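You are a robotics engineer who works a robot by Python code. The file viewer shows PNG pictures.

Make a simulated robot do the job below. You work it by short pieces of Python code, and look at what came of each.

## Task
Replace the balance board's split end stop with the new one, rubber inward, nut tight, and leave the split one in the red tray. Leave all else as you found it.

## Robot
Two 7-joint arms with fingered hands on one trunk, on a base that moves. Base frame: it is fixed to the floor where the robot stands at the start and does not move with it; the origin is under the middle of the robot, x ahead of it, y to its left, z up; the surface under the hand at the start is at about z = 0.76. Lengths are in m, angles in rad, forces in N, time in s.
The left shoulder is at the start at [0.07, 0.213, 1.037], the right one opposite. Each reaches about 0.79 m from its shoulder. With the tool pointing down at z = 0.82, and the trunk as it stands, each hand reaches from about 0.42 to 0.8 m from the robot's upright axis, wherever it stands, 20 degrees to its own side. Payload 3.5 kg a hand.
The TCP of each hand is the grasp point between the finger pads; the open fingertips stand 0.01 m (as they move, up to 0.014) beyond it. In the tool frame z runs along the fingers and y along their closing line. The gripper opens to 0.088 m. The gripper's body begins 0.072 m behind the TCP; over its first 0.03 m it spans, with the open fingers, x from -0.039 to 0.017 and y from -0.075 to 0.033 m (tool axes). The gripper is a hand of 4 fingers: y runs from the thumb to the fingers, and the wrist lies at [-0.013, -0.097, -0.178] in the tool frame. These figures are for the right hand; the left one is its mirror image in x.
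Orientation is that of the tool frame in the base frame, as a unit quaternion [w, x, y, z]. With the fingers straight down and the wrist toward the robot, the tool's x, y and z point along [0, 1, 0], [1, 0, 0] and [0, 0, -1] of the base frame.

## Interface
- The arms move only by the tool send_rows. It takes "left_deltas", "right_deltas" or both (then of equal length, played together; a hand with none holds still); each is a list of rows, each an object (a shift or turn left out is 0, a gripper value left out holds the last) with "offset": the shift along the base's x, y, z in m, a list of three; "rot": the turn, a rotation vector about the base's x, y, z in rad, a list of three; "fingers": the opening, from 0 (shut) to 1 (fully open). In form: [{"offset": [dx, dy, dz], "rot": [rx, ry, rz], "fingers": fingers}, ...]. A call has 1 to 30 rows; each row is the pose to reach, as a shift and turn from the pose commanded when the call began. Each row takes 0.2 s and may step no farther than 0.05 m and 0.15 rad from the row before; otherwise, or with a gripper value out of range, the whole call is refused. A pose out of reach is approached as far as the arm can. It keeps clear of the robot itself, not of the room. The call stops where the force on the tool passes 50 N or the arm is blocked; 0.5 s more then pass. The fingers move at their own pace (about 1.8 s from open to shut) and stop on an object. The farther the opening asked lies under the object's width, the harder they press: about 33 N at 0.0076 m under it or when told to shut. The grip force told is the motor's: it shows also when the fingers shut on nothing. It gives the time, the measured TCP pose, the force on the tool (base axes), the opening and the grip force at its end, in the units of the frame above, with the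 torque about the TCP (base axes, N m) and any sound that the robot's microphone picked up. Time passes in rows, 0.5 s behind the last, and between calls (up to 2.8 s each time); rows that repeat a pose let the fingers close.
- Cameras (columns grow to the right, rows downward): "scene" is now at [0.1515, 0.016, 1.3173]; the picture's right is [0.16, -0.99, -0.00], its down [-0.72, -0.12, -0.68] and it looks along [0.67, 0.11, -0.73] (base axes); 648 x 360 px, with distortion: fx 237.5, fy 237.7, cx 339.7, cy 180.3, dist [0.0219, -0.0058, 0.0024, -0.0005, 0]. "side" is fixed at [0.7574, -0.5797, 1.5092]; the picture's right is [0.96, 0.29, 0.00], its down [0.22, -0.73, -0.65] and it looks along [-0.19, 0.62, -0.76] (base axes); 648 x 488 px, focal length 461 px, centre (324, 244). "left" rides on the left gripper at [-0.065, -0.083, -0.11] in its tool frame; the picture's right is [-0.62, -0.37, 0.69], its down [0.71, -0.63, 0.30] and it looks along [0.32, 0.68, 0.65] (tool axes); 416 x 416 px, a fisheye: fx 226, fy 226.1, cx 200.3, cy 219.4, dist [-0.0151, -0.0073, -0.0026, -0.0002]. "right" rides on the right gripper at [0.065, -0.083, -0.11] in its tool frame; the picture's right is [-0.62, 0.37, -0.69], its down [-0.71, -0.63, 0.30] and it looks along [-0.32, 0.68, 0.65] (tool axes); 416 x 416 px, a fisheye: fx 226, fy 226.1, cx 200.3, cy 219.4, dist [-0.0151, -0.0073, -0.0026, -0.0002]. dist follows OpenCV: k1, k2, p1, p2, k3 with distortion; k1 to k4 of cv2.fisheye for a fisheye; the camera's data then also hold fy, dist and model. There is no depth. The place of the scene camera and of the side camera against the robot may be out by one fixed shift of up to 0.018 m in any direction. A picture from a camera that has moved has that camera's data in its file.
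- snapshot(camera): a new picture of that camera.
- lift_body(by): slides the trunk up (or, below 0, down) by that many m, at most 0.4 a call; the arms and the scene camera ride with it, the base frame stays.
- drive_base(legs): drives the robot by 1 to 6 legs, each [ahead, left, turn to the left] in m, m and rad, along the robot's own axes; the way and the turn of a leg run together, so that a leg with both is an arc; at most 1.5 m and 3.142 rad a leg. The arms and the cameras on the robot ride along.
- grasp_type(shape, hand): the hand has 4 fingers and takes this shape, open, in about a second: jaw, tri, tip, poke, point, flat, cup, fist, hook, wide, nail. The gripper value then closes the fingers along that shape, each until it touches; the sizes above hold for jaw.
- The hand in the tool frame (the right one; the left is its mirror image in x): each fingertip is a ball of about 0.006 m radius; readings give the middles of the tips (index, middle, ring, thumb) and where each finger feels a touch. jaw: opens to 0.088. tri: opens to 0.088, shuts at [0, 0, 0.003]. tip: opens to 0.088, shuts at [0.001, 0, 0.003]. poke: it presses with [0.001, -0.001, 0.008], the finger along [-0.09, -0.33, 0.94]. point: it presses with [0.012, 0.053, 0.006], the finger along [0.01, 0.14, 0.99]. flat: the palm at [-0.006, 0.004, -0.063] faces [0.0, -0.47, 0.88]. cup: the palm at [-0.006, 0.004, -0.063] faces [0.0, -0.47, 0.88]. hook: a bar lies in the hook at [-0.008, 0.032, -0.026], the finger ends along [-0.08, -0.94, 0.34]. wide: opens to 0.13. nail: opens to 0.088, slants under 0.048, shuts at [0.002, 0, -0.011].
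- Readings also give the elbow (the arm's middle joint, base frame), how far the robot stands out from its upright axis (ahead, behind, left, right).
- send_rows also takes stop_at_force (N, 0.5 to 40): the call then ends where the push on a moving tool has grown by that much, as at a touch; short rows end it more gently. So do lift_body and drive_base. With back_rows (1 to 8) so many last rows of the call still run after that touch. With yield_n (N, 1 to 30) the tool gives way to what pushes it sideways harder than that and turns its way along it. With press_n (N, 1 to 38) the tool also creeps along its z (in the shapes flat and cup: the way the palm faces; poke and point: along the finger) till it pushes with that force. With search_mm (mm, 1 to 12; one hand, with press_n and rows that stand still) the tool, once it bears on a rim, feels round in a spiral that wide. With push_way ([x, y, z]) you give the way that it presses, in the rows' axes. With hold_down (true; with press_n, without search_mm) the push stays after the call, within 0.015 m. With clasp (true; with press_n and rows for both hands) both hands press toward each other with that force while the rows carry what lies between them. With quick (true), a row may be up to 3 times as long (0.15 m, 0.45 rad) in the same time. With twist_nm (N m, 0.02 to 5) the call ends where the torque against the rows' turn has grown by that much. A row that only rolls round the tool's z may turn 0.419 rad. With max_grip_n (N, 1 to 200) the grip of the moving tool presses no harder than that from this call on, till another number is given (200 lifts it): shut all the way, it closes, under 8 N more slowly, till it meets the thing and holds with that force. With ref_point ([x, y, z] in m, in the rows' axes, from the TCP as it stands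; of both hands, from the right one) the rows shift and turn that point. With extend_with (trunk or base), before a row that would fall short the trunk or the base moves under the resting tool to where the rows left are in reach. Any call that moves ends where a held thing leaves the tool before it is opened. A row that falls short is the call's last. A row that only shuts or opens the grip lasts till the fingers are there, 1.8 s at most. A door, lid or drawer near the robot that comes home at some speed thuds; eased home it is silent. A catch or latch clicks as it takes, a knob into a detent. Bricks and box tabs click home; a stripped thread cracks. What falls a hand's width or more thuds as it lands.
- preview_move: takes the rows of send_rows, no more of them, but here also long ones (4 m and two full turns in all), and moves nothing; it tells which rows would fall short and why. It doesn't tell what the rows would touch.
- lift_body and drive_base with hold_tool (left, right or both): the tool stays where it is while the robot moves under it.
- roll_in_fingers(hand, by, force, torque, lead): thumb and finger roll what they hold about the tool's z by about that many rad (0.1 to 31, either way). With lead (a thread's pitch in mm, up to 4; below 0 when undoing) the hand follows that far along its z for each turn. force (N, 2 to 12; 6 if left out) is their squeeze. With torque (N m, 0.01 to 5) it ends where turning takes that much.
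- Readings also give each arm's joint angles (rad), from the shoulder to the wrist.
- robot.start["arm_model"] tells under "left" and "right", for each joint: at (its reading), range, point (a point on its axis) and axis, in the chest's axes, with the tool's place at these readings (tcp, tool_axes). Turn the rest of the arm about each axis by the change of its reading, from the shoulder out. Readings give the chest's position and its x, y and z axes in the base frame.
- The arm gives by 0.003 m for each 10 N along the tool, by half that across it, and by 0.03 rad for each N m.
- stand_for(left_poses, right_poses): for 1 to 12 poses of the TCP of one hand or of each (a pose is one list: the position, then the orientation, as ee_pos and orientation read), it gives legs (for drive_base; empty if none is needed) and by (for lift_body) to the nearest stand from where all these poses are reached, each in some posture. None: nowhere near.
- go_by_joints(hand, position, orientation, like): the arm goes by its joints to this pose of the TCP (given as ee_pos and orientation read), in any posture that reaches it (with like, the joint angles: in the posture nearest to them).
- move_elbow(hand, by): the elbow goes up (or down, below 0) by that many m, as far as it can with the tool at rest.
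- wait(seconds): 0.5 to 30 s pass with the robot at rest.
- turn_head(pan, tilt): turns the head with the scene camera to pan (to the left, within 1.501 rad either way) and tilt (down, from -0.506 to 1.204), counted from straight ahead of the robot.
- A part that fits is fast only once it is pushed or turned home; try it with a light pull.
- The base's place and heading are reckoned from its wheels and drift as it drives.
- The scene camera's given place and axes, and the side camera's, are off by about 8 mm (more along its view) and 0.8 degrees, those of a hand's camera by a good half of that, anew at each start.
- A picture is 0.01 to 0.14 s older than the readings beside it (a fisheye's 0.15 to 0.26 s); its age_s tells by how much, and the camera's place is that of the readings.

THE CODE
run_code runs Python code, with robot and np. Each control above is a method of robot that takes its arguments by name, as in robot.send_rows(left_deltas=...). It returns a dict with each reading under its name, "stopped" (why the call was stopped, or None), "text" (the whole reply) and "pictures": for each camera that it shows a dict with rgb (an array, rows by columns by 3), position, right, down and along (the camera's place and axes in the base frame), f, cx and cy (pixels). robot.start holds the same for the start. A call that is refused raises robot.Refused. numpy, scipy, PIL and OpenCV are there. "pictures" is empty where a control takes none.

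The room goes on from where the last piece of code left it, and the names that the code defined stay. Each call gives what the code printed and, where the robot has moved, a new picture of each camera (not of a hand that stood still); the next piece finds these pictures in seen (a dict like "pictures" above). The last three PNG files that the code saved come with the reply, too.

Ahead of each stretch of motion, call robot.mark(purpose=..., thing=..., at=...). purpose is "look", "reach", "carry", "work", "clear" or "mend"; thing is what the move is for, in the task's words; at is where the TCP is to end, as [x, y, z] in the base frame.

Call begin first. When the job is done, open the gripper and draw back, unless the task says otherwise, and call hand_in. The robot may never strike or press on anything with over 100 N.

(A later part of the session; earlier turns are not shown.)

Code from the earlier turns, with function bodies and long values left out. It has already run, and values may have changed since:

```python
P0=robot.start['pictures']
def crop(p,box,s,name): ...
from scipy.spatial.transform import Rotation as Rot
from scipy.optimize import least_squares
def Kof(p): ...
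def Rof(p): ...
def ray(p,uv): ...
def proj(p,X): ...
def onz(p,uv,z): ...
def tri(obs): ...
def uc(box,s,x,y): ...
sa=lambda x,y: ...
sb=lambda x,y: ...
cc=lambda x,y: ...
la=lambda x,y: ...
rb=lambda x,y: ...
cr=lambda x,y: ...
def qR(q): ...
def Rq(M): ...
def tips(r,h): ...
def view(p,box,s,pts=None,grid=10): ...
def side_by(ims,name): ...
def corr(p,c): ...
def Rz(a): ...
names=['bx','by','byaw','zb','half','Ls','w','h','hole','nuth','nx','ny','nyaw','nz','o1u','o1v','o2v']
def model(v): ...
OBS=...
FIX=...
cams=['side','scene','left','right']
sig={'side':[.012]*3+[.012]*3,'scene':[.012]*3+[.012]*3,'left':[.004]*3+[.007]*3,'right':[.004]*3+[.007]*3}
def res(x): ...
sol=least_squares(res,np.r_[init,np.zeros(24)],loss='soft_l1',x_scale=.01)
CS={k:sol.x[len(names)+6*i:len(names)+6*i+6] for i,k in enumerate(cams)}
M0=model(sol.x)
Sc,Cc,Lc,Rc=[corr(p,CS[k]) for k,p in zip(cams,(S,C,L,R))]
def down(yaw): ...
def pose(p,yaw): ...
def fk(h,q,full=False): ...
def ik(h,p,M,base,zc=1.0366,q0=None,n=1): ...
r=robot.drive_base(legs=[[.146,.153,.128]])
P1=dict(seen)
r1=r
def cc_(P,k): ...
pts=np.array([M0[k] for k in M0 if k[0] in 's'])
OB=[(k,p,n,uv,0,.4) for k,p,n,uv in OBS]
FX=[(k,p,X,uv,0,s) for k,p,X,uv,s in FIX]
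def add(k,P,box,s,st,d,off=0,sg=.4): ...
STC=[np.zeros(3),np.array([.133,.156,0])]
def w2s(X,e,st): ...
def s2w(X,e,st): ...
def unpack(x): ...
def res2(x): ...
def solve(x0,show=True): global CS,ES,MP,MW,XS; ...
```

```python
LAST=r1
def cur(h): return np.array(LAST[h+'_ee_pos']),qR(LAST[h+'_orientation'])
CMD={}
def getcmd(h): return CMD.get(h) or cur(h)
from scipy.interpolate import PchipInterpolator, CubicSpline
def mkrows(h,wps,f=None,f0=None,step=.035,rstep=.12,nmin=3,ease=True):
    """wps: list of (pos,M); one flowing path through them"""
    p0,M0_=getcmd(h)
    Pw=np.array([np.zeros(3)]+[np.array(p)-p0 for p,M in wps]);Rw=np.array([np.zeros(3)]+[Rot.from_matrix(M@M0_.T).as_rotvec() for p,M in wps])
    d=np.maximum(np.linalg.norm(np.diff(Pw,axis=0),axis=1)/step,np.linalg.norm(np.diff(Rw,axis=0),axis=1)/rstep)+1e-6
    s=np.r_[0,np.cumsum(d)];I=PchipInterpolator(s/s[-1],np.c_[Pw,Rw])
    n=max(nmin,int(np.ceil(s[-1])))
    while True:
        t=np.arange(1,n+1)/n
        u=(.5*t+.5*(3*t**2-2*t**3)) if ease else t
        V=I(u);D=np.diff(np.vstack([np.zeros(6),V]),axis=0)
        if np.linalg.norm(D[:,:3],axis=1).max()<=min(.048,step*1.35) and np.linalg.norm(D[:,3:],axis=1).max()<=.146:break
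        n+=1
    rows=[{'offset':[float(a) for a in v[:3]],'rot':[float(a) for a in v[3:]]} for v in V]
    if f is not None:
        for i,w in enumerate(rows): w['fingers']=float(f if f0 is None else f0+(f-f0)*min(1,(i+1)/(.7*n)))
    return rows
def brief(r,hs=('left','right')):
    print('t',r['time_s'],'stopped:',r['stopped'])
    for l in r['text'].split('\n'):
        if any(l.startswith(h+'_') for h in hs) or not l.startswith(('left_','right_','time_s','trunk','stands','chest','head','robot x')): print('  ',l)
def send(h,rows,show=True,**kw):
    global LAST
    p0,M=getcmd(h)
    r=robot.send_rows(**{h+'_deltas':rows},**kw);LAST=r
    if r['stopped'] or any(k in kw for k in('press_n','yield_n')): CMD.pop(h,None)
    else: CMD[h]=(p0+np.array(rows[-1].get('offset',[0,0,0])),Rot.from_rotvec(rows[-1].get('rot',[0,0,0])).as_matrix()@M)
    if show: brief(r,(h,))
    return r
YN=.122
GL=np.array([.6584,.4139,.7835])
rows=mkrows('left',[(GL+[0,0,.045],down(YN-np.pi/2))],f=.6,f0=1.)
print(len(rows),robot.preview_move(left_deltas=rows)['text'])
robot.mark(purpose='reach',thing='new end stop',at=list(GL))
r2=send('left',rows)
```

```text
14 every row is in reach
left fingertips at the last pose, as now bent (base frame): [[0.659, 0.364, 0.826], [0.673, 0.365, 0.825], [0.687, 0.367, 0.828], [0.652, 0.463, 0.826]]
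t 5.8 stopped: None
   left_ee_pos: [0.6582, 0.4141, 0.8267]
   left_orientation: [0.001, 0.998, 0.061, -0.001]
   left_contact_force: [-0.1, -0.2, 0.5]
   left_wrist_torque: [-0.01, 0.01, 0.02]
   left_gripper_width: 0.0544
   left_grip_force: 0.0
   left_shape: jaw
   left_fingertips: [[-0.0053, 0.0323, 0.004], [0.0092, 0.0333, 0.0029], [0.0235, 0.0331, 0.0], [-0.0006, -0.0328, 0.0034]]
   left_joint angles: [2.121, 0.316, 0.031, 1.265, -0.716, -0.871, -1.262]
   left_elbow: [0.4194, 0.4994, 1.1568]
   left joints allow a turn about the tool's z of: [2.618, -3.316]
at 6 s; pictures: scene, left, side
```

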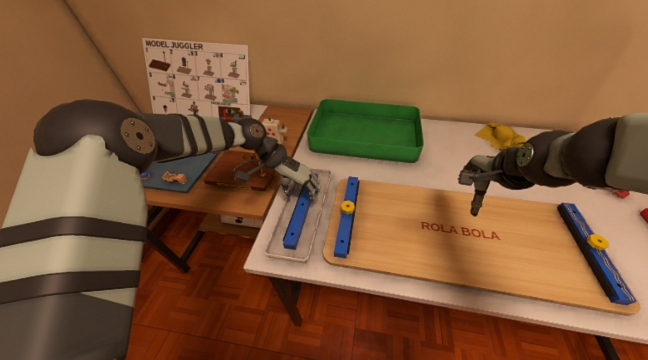

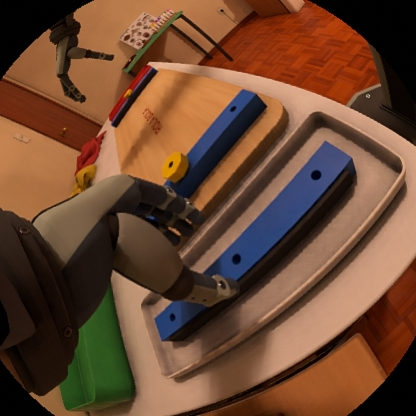

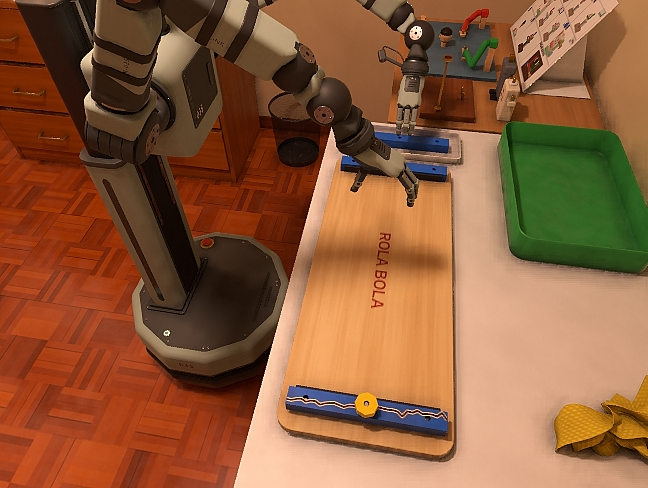

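```python
P2=dict(seen)
def mp(pref,st): return np.array([w2s(MW[k],ES[st],st) for k in MW if k[0] in pref and k!='nnut'])
view(cc_(P2,'left'),(140,80,370,360),5,np.vstack([mp('ng',1),tips(r2,'left')])).save('a.png')
view(cc_(P2,'side'),(370,90,440,160),10,s2w(tips(r2,'left'),ES[1],1)).save('b.png')
```

```text
at 6 s; pictures: a.png, b.png
```

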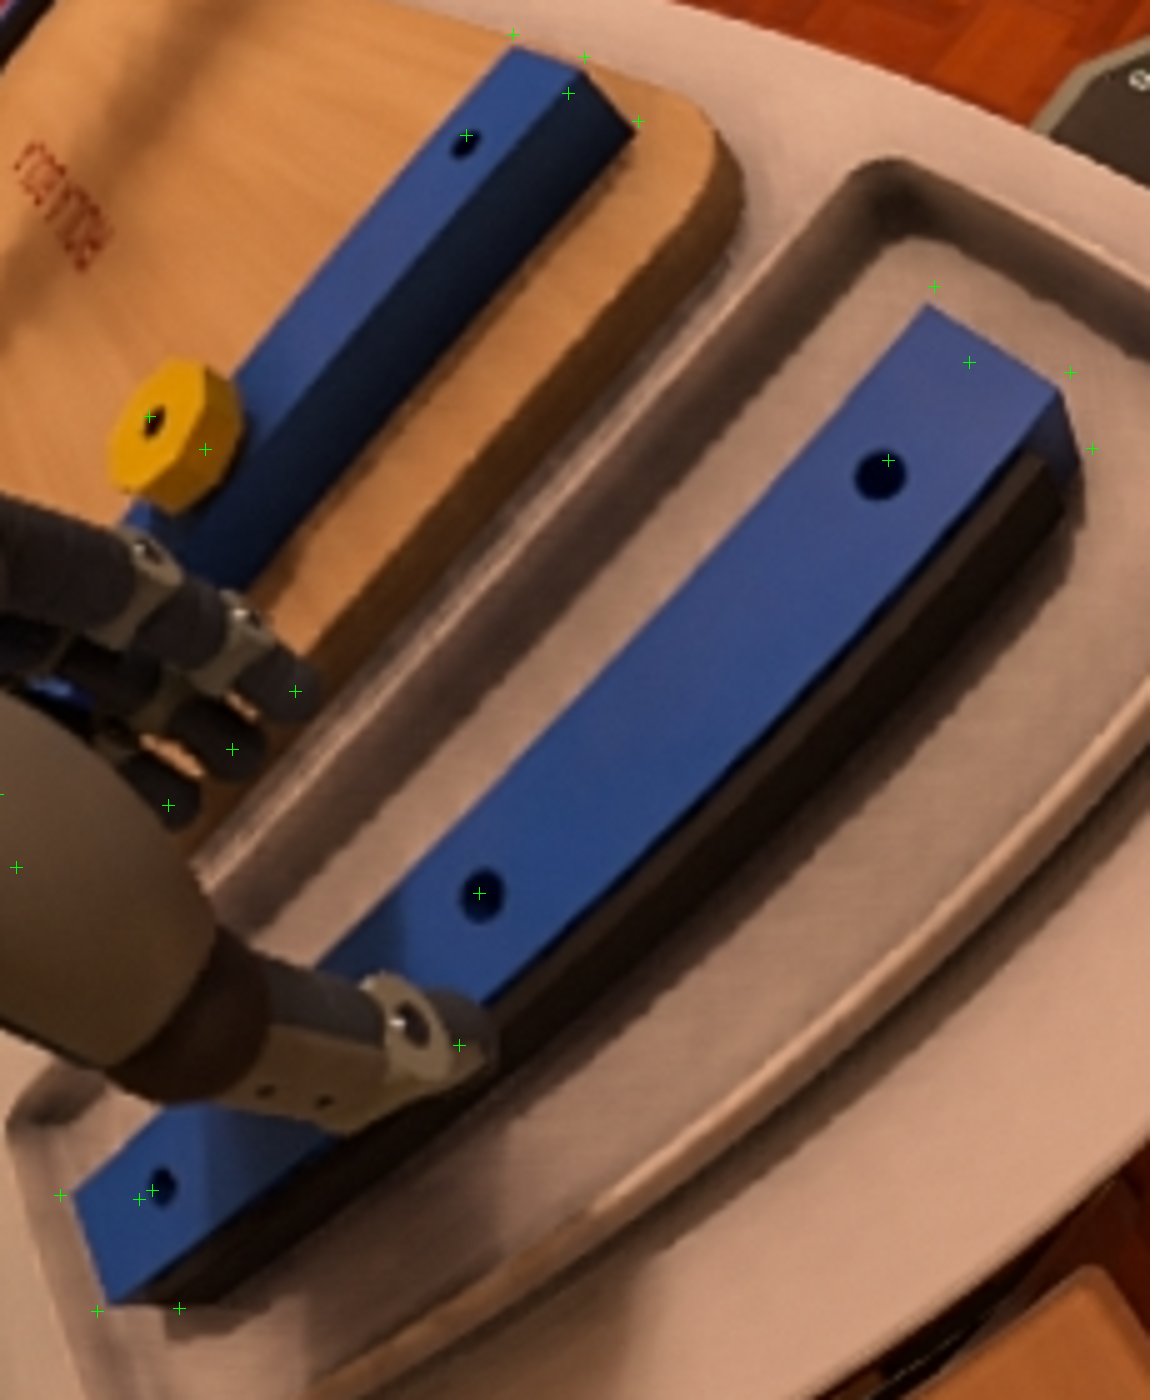

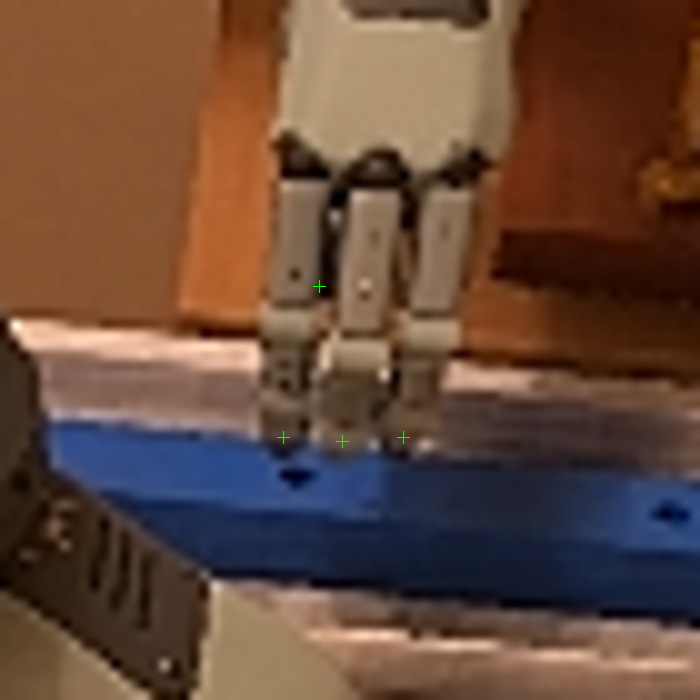

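```python
add('left',P2,(140,80),5,1,dict(ghn=(465,144),gnut=(153,421),gnrt=(515,45),gnlt=(581,69),gnlb=(636,131),nhn=(880,475),nhc=(482,895),nhf=(162,1187),nnrt=(927,302),nnlt=(1059,388),nfrt=(73,1194),nflt=(109,1304)))
def addtip(k,P,r,h,box,s,st,d,off=0,sg=1.):
    Tt=tips(r,h)
    for i,(x,y) in d.items(): FX.append((k,P[k],Tt[i],uc(box,s,x-off,y),st,sg))
addtip('left',P2,r2,'left',(140,80),5,1,{0:(290,688),1:(230,746),2:(168,798)},sg=1.)
addtip('left',P2,r2,'left',(140,80),5,1,{3:(458,1036)},sg=2.)
addtip('side',P2,r2,'left',(370,90),10,1,{0:(285,428),1:(345,436),2:(410,430)},sg=.7)
solve(XS)
print(w2s(MW['nhc'],ES[1],1),MP['nyaw']+ES[1][2])
```

```text
{'bx': (0.7074, 0.0009), 'by': (-0.0065, 0.0008), 'byaw': (0.1279, 0.0027), 'zb': (0.7779, 0.0007), 'half': (0.2953, 0.0008), 'Ls': (0.2495, 0.0008), 'w': (0.0292, 0.0003), 'h': (0.023, 0.0004), 'hole': (0.0952, 0.0003), 'nuth': (0.0173, 0.0004), 'nx': (0.6608, 0.001), 'ny': (0.4156, 0.0009), 'nyaw': (0.1284, 0.0033), 'nz': (0.7871, 0.0006), 'o1u': (-0.0002, 0.0005), 'o1v': (0.0611, 0.0008), 'o2v': (-0.0403, 0.0007)}
{'side': array([ 0.0078,  0.0017, -0.001 , -0.006 ,  0.0059,  0.0036]), 'scene': array([ 0.0041, -0.0126,  0.0049, -0.0019,  0.0054,  0.0082]), 'left': array([ 0.0014,  0.0055, -0.0094,  0.0064, -0.0019,  0.0029]), 'right': array([-0.0024,  0.0043,  0.0058, -0.0097, -0.0022,  0.0003])}
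[array([0., 0., 0.]), array([-0.0017, -0.0037, -0.001 ])]
big [('side', 'snrt', 0, array([0. , 1.1])), ('side', 'sfrb', 0, array([-1.7, -0.4])), ('left', 'gnlt', 0, array([-0.8, -0.3])), ('left', 'gnrt', 0, array([-1.2,  0.3])), ('left', 'nnlt', 1, array([-0.5, -1.3]))]
[0.6594 0.4114 0.7871] 0.1273630949531403
at 6 s; pictures: none, as the robot has not moved
```

```python
CMD.clear()
GL=np.array([.6592,.4134,.7795]);YN=.126
robot.mark(purpose='reach',thing='new end stop',at=list(GL))
rows=mkrows('left',[(GL,down(YN-np.pi/2))],step=.014)
rows.append(dict(rows[-1],fingers=0.))
r3=send('left',rows,max_grip_n=25)
```

```text
t 8.9 stopped: None
   left_ee_pos: [0.6584, 0.4123, 0.7806]
   left_orientation: [0.001, 0.998, 0.061, -0.001]
   left_contact_force: [0.8, 0.1, -0.3]
   left_wrist_torque: [-0.01, -0.03, -0.01]
   left_gripper_width: 0.0234
   left_grip_force: 24.5
   left_shape: jaw
   left_fingertips: [[-0.0044, 0.0191, 0.0044], [0.0095, 0.0183, 0.0036], [0.0236, 0.0174, 0.0003], [-0.0008, -0.0229, 0.0038]]
   left_touch: [[-0.0041, 0.0164, 0.004], [0.0087, 0.0155, 0.0034], [0.0232, 0.0143, 0.0001], [-0.0004, -0.0199, 0.0025]]
   left_joint angles: [2.011, 0.304, 0.028, 1.229, -0.714, -0.806, -1.306]
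   left_elbow: [0.4329, 0.5003, 1.1316]
   left joints allow a turn about the tool's z of: [2.618, -3.491]
at 9 s; pictures: scene, left, side
```

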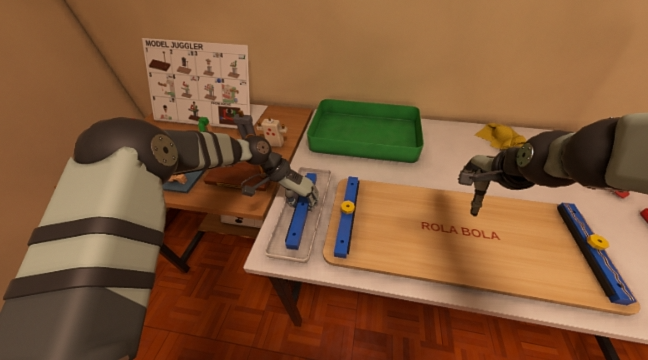

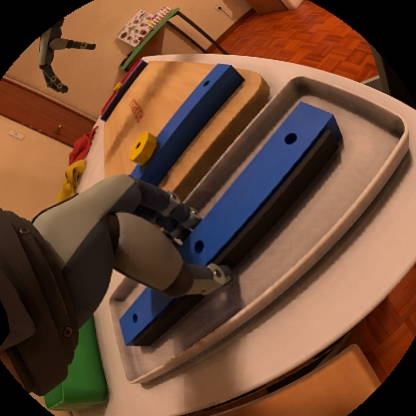

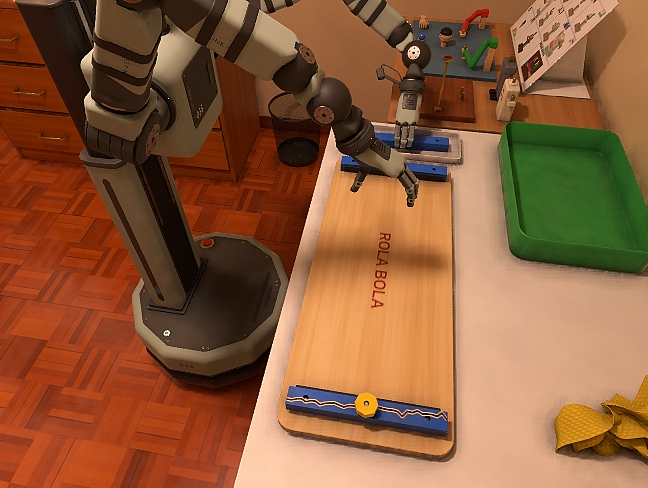

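```python
P3=dict(seen);CMD.clear()
p,M=cur('left')
tgt=np.array([.615,.405,.875])
robot.mark(purpose='carry',thing='new end stop',at=list(tgt))
rows=mkrows('left',[(p+[0,0,.035],M),(tgt,M)],step=.022)
r4=send('left',rows)
```

```text
t 10.3 stopped: None
   left_ee_pos: [0.6171, 0.4038, 0.8747]
   left_orientation: [0.001, 0.998, 0.062, -0.001]
   left_contact_force: [-0.3, 0.1, -0.8]
   left_wrist_torque: [0.02, -0.01, 0.01]
   left_gripper_width: 0.023
   left_grip_force: 25.5
   left_shape: jaw
   left_fingertips: [[-0.0045, 0.0193, 0.0027], [0.0102, 0.0175, 0.0031], [0.0236, 0.0174, 0.0003], [-0.0008, -0.0229, 0.0038]]
   left_touch: [[-0.0043, 0.0155, 0.0046], [0.0087, 0.0154, 0.0038], [0.0228, 0.0147, -0.0001], [-0.0011, -0.0185, 0.0028]]
   left_joint angles: [2.358, 0.286, -0.068, 1.531, -0.735, -0.822, -1.265]
   left_elbow: [0.3855, 0.4882, 1.2175]
   left joints allow a turn about the tool's z of: [2.269, -2.269]
at 10 s; pictures: scene, left, side
```

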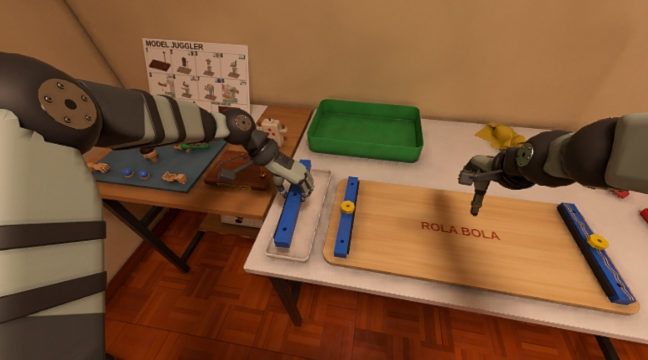

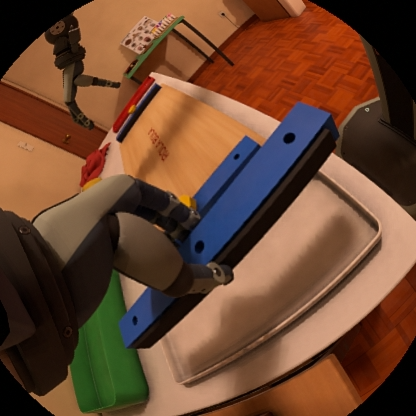

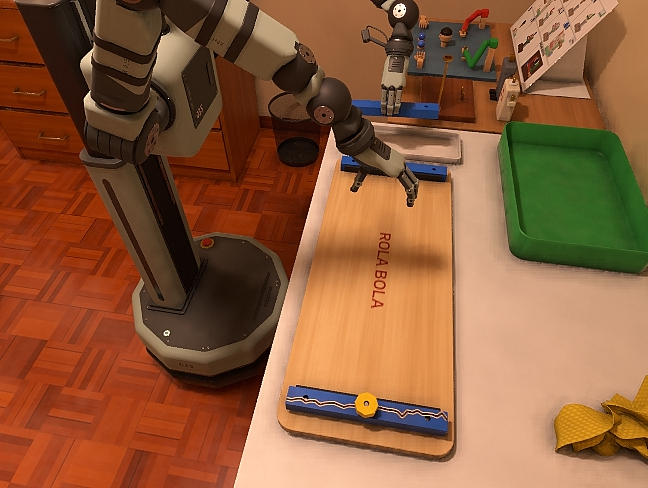

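```python
P4=dict(seen)
robot.mark(purpose='carry',thing='new end stop',at=[.742,-.117,.875])
r5=robot.drive_base(legs=[[.06,-.533,0.]]);LAST=r5;CMD.clear()
print(r5['text'])
```

```text
time_s: 13.6
left_ee_pos: [0.7417, -0.1154, 0.8757]
left_orientation: [0.002, 0.998, 0.064, -0.002]
left_contact_force: [-0.1, 0.1, -0.7]
left_wrist_torque: [0.02, -0.02, 0.0]
left_gripper_width: 0.023
left_grip_force: 25.4
left_shape: jaw
left_fingertips: [[-0.0032, 0.0189, 0.0034], [0.0092, 0.0193, 0.0028], [0.0231, 0.0194, 0.0006], [0.0023, -0.0232, 0.0036]]
left_touch: [[-0.0046, 0.0149, 0.0029], [0.0102, 0.0145, 0.003], [0.0233, 0.0152, 0.0004], [0.0016, -0.0196, 0.0033]]
left_joint angles: [2.36, 0.286, -0.068, 1.532, -0.735, -0.822, -1.265]
left_elbow: [0.513, -0.0284, 1.2156]
right_ee_pos: [0.8081, -0.4875, 0.9454]
right_orientation: [0.0, 0.661, 0.75, 0.0]
right_contact_force: [-0.5, 0.2, -0.2]
right_wrist_torque: [-0.01, -0.01, 0.0]
right_gripper_width: 0.0877
right_grip_force: 0.2
right_shape: jaw
right_fingertips: [[0.0056, 0.0492, 0.0013], [-0.0087, 0.0498, 0.0028], [-0.0232, 0.0503, 0.0007], [-0.0007, -0.0492, 0.001]]
right_joint angles: [2.8, 0.105, 0.126, 1.997, 0.166, -0.159, -0.045]
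right_elbow: [0.4851, -0.5766, 1.3077]
trunk travel left (down, up): [-0.6, 0.24]
robot x, y, heading: [0.2552, -0.36, 0.127]
stands out: [0.591, 0.265, 0.382, 0.291]
chest position: [0.2633, -0.3616, 1.036]
chest axes: [[0.9919, 0.1266, -0.0031], [-0.1266, 0.992, -0.0013], [0.003, 0.0017, 1.0]]
head pan, tilt: [0.161, 0.817]
at 14 s; pictures: scene, right, left, side
```

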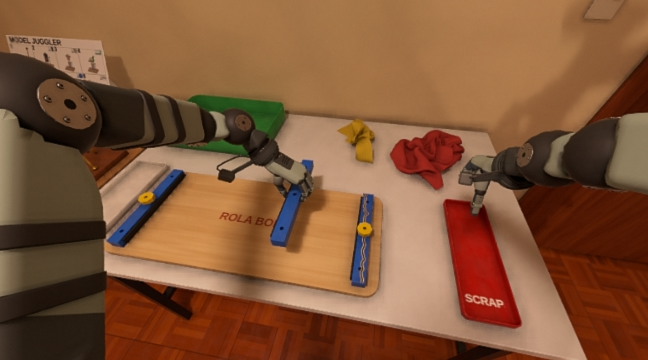

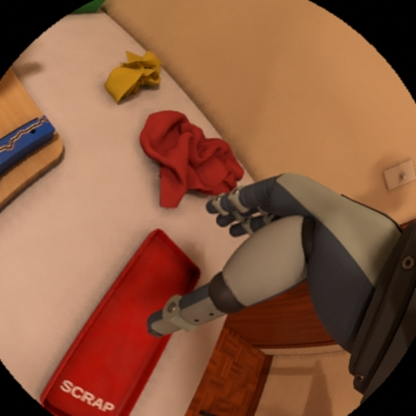

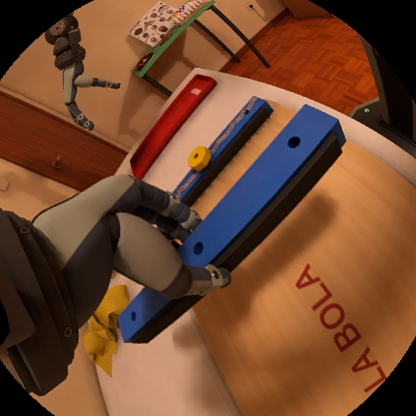

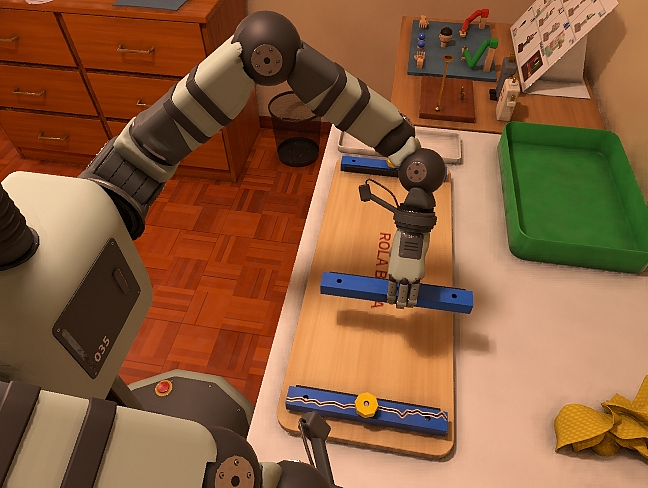

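```python
P5=dict(seen)
STC.append(np.array([.255,-.36,0]));ES.append(ES[1].copy());XS=np.r_[XS,ES[1]]
side_by([view(cc_(P5,'scene'),(335,185,395,300),9,mp('s',2)),view(cc_(P5,'scene'),(95,160,195,255),8,mp('g',2))],'a.png')
side_by([view(cc_(P5,'left'),(120,60,285,215),6,mp('s',2)),view(cc_(P5,'right'),(0,105,70,190),6,mp('s',2))],'b.png')
side_by([view(cc_(P5,'scene'),(430,190,535,335),6),view(cc_(P5,'right'),(30,220,210,416),4)],'c.png')
```

```text
at 14 s; pictures: a.png, b.png, c.png
```

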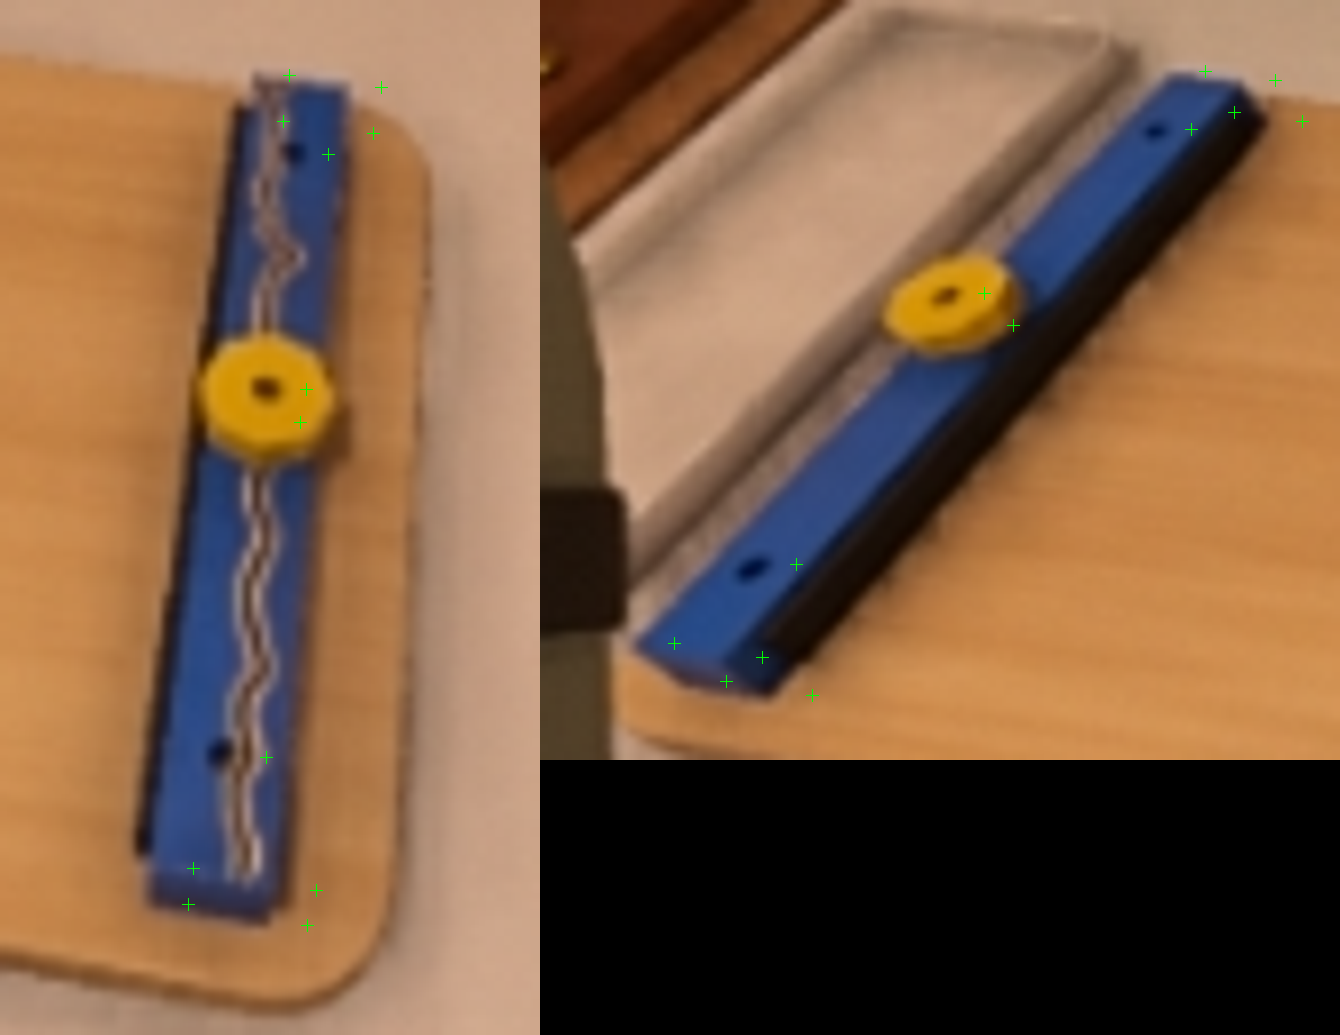

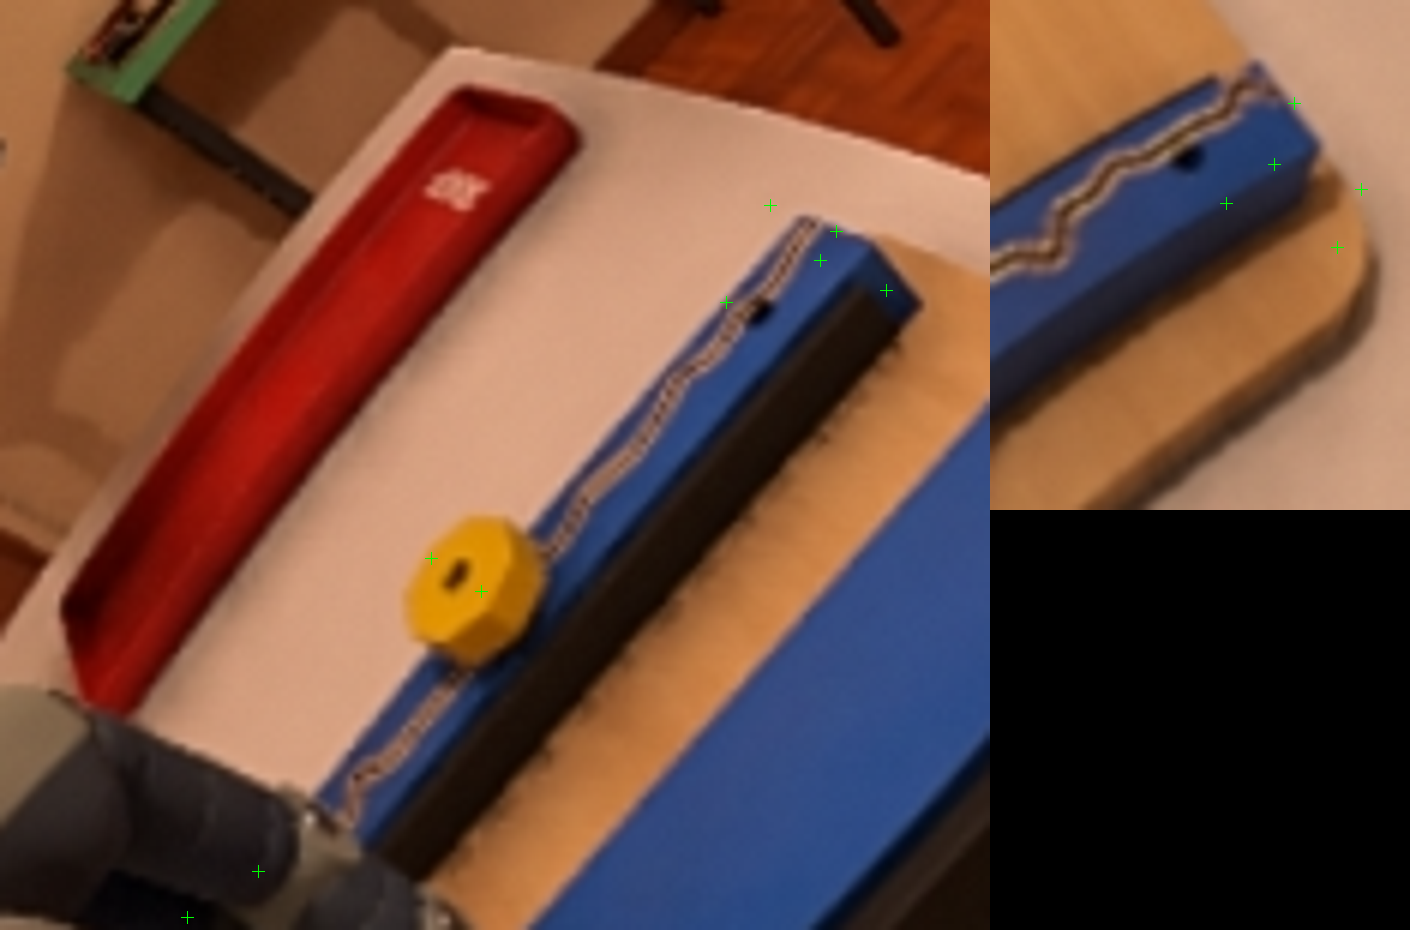

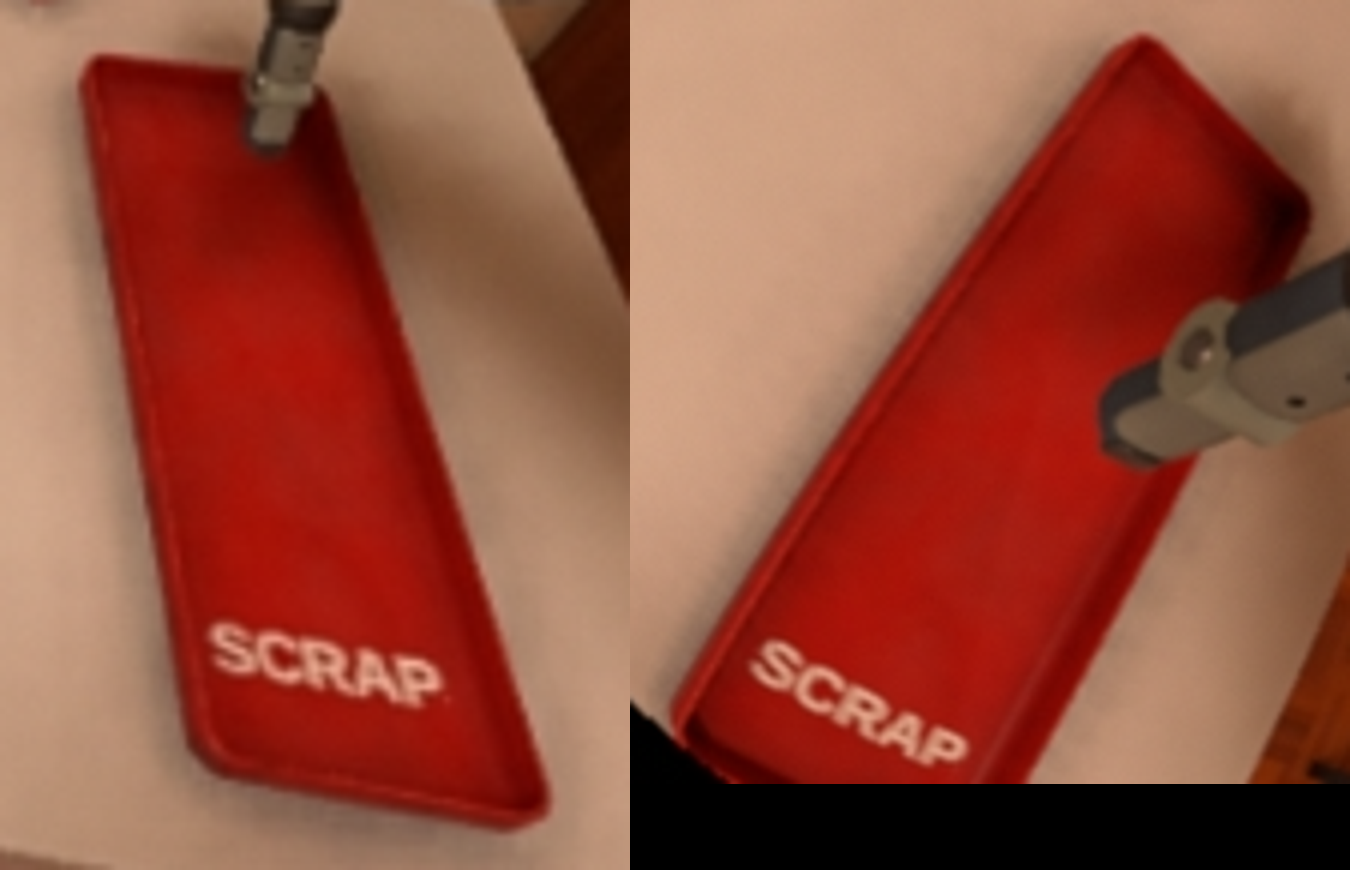

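```python
add('scene',P5,(335,185),9,2,dict(shf=(293,153),snut=(266,388),shn=(220,753),snlb=(148,905),snrb=(268,926)))
add('scene',P5,(95,160),8,2,dict(ghf=(1156,131),gnut=(946,296),ghn=(754,570),gnlt=(635,646),gnrb=(770,698)),off=540)
add('left',P5,(120,60),6,2,dict(snut=(456,575),shn=(759,312),snlt=(870,240),snlb=(921,303),snrt=(800,214)))
add('right',P5,(0,105),6,2,dict(shf=(1187,157),sflt=(1257,60),sfrt=(1322,145)),off=990)
solve(XS)
print(w2s(MW['snut'],ES[2],2),w2s(MW['shc'],ES[2],2),MP['byaw']+ES[2][2])
c5,rr5,l5=cc_(P5,'scene'),cc_(P5,'right'),cc_(P5,'left')
u1=lambda x,y:uc((430,190),6,x,y);u2=lambda x,y:uc((30,220),4,x-630,y);u3=lambda x,y:uc((120,60),6,x,y)
print(tri([(c5,u1(96,60)),(rr5,u2(1143,38))]))
print(tri([(c5,u1(322,88)),(rr5,u2(1307,205)),(l5,u3(65,600))]))
print(tri([(c5,u1(543,808)),(l5,u3(463,90))]))
print(tri([(c5,u1(215,758)),(l5,u3(553,110))]))
for q in [(96,60),(322,88),(543,808),(215,758)]: print(onz(c5,u1(*q),.778))
# nut size
for q in [(197,392),(335,398)]: print(onz(c5,uc((335,185),9,*q),.818))
for q in [(510,258),(648,272),(583,191),(575,333)]: print(onz(cc_(P0,'side'),sa(*q),.818))
```

```text
{'bx': (0.7076, 0.0008), 'by': (-0.0062, 0.0007), 'byaw': (0.1285, 0.0025), 'zb': (0.7778, 0.0007), 'half': (0.2953, 0.0007), 'Ls': (0.2493, 0.0007), 'w': (0.0292, 0.0003), 'h': (0.0232, 0.0004), 'hole': (0.0951, 0.0003), 'nuth': (0.0172, 0.0004), 'nx': (0.6608, 0.0009), 'ny': (0.4159, 0.0008), 'nyaw': (0.1286, 0.0031), 'nz': (0.7873, 0.0006), 'o1u': (0.0, 0.0005), 'o1v': (0.0605, 0.0008), 'o2v': (-0.041, 0.0006)}
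{'side': array([ 0.0081,  0.002 , -0.0004, -0.0064,  0.006 ,  0.0043]), 'scene': array([ 0.0033, -0.0135,  0.0054, -0.0009,  0.0052,  0.009 ]), 'left': array([ 0.0013,  0.0055, -0.0095,  0.0068, -0.0017,  0.0038]), 'right': array([-0.0031,  0.005 ,  0.0081, -0.0111, -0.0046,  0.0021])}
[array([0., 0., 0.]), array([-0.0014, -0.0043, -0.0001]), array([-0.0046,  0.0068,  0.0017])]
big [('side', 'snrt', 0, array([-0.,  1.])), ('side', 'sfrb', 0, array([-1.8, -0.4])), ('right', 'snlb', 0, array([-1. ,  0.4])), ('left', 'gnlt', 0, array([-0.9, -0.4])), ('left', 'gnrt', 0, array([-1.3,  0.3])), ('right', 'o1', 0, array([-0.1, -1.1])), ('left', 'nnlt', 1, array([-0.5, -1.3])), ('scene', 'snrb', 2, array([-0.9, -0.3]))]
[ 0.7407 -0.2914  0.8182] [ 0.7407 -0.2914  0.801 ] 0.13015408747400023
(array([ 0.9159, -0.4889,  0.7936]), [array([-0.4, -0.5]), array([-0.1,  1.2])])
(array([ 0.9409, -0.5927,  0.7799]), [array([-1.3, -0.2]), array([1.1, 1.9]), array([-0.2,  0.2])])
(array([ 0.6427, -0.635 ,  0.777 ]), [array([-0.2,  0.7]), array([-0.5,  0.2])])
(array([ 0.6274, -0.5327,  0.7789]), [array([ 0.2, -0.5]), array([ 0.5, -0.1])])
[ 0.9288 -0.4949  0.778 ]
[ 0.9433 -0.5971  0.778 ]
[ 0.6439 -0.6351  0.778 ]
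[ 0.6266 -0.5326  0.778 ]
[ 0.7343 -0.2747  0.818 ]
[ 0.7436 -0.3109  0.818 ]
[ 0.7283 -0.3035  0.818 ]
[ 0.7626 -0.2968  0.818 ]
[ 0.7418 -0.281   0.818 ]
[ 0.7486 -0.3172  0.818 ]
at 14 s; pictures: none, as the robot has not moved
```

```python
NUT=np.array([.7407,-.2914,.8145]);YNUT=.58
robot.mark(purpose='reach',thing='nut',at=list(NUT))
r=robot.grasp_type(shape='tip',hand='right');LAST=r;brief(r,('right',))
rows=mkrows('right',[(NUT+[.012,-.045,.07],down(YNUT-.08)),(NUT+[0,0,.032],down(YNUT))],f=.62,f0=1.)
print(len(rows),robot.preview_move(right_deltas=rows)['text'])
r6=send('right',rows)
```

```text
t 14.4 stopped: None
   right_ee_pos: [0.808, -0.4888, 0.9455]
   right_orientation: [-0.001, 0.661, 0.75, 0.0]
   right_contact_force: [0.3, -0.2, 0.1]
   right_wrist_torque: [0.0, 0.03, 0.0]
   right_gripper_width: 0.0859
   right_grip_force: 0.2
   right_shape: tip
   right_fingertips: [[-0.0008, 0.0477, 0.0021], [-0.0081, -0.0031, -0.0372], [-0.0212, -0.0045, -0.0437], [-0.0007, -0.0492, 0.001]]
   right_joint angles: [2.8, 0.105, 0.126, 1.997, 0.166, -0.159, -0.045]
   right_elbow: [0.4851, -0.5794, 1.3053]
7 every row is in reach
right fingertips at the last pose, as now bent (base frame): [[0.78, -0.265, 0.845], [0.742, -0.3, 0.885], [0.747, -0.312, 0.89], [0.698, -0.319, 0.846]]
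t 16.4 stopped: None
   right_ee_pos: [0.7399, -0.2897, 0.8457]
   right_orientation: [0.004, 0.474, 0.88, -0.001]
   right_contact_force: [-1.1, -0.1, -0.4]
   right_wrist_torque: [0.0, -0.02, -0.02]
   right_gripper_width: 0.0515
   right_grip_force: 0.0
   right_shape: tip
   right_fingertips: [[-0.0005, 0.0314, 0.0043], [-0.0073, -0.0029, -0.0386], [-0.0215, -0.0062, -0.0468], [0.0003, -0.0328, 0.0022]]
   right_joint angles: [2.55, -0.188, 0.482, 1.988, 0.131, 0.11, -0.028]
   right_elbow: [0.5315, -0.4733, 1.2622]
   right joints allow a turn about the tool's z of: [0.175, -3.316]
at 16 s; pictures: scene, right, side
```

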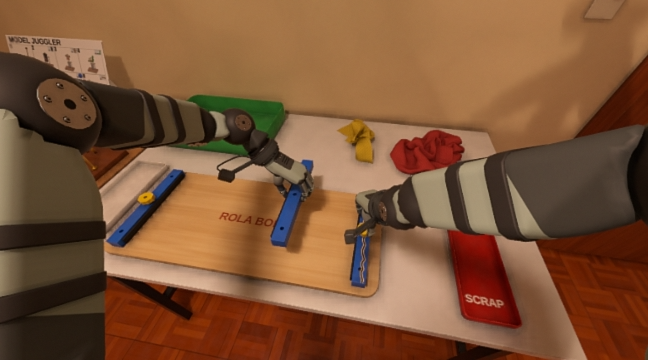

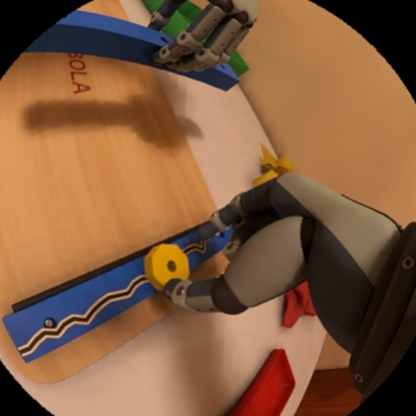

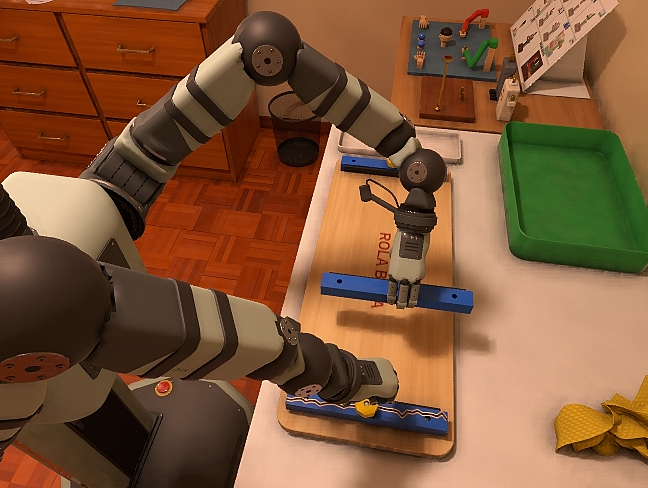

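```python
P6=dict(seen)
view(cc_(P6,'right'),(0,195,250,375),5,np.vstack([mp('s',2),tips(r6,'right')])).save('a.png')
view(cc_(P6,'right'),(135,210,235,320),10,np.vstack([mp('s',2),tips(r6,'right')])).save('b.png')
```

```text
at 16 s; pictures: a.png, b.png
```

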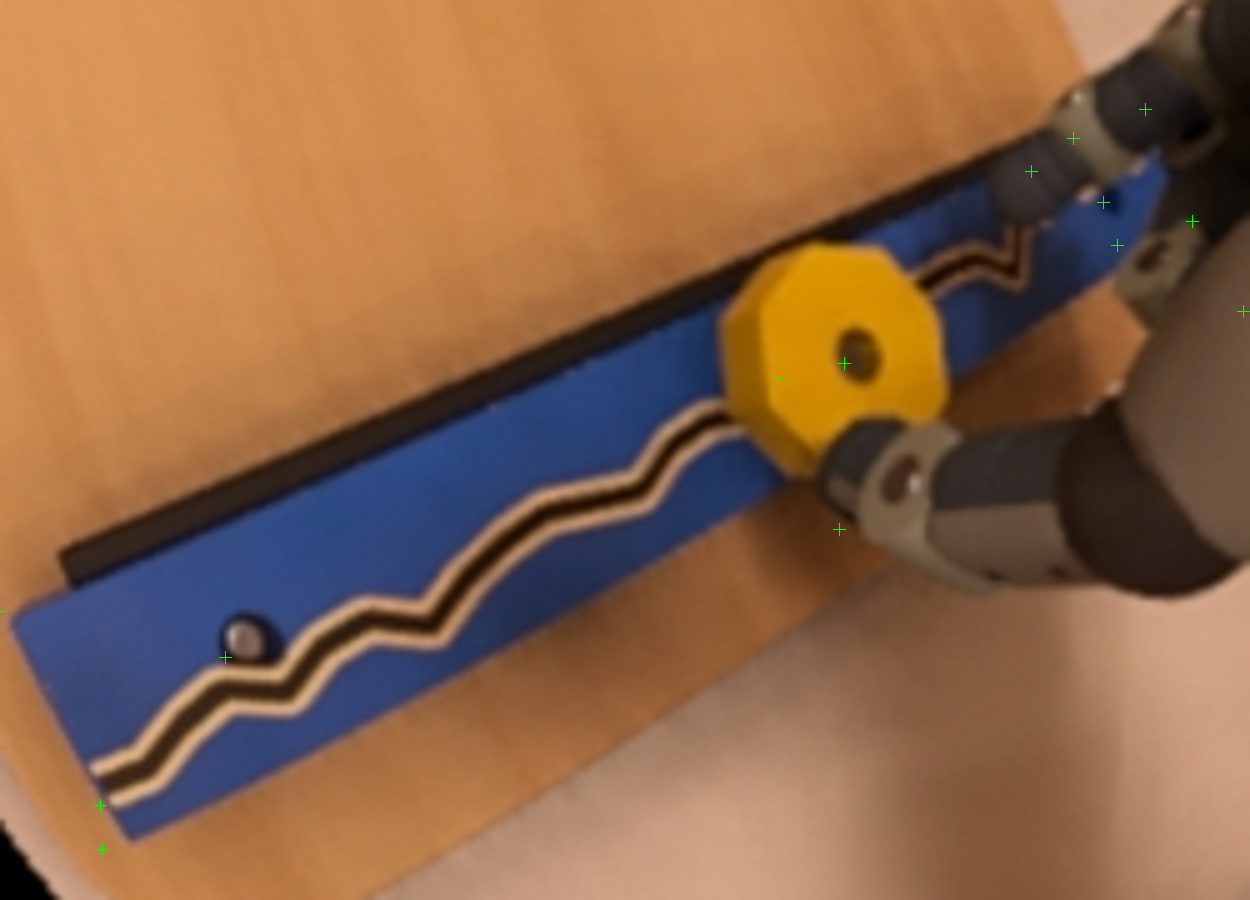

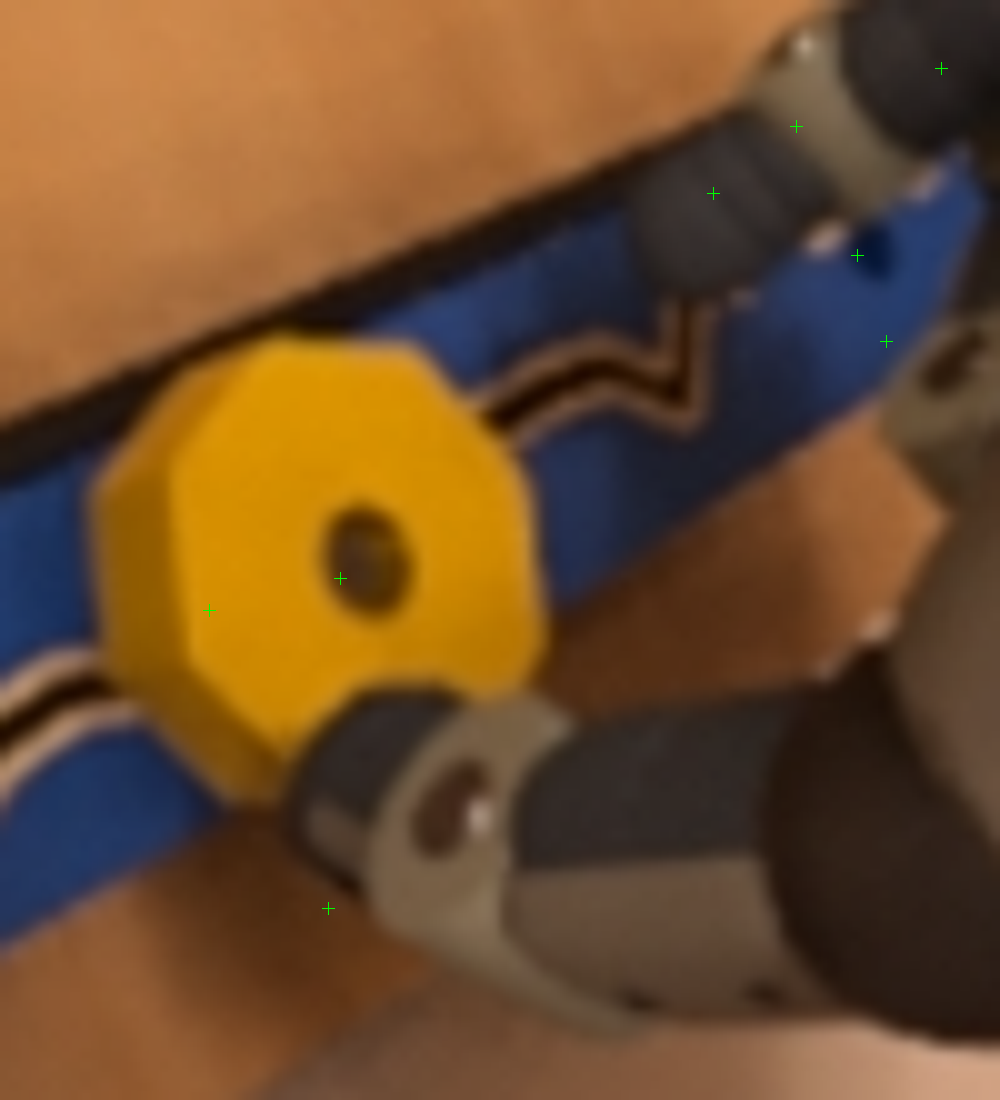

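```python
s=robot.snapshot(camera='right');print(s['text']);print(s.keys())
print(P6['right']['position'],s['pictures']['right']['position'],P6['right']['age_s'])
side_by([view(corr(s['pictures']['right'],CS['right']),(135,190,255,320),6,tips(r6,'right')),view(cc_(P6,'right'),(135,190,255,320),6,tips(r6,'right'))],'a.png')
side_by([view(cc_(P6,'side'),(340,340,420,430),8,s2w(tips(r6,'right'),ES[2],2)),view(cc_(P6,'scene'),(335,180,405,260),8,tips(r6,'right'))],'b.png')
```

```text
taken
dict_keys(['stopped', 'text', 'taken', 'pictures'])
[ 0.6349 -0.2807  0.9568] [ 0.6349 -0.2807  0.9568] 0.206
at 16 s; pictures: a.png, b.png
```

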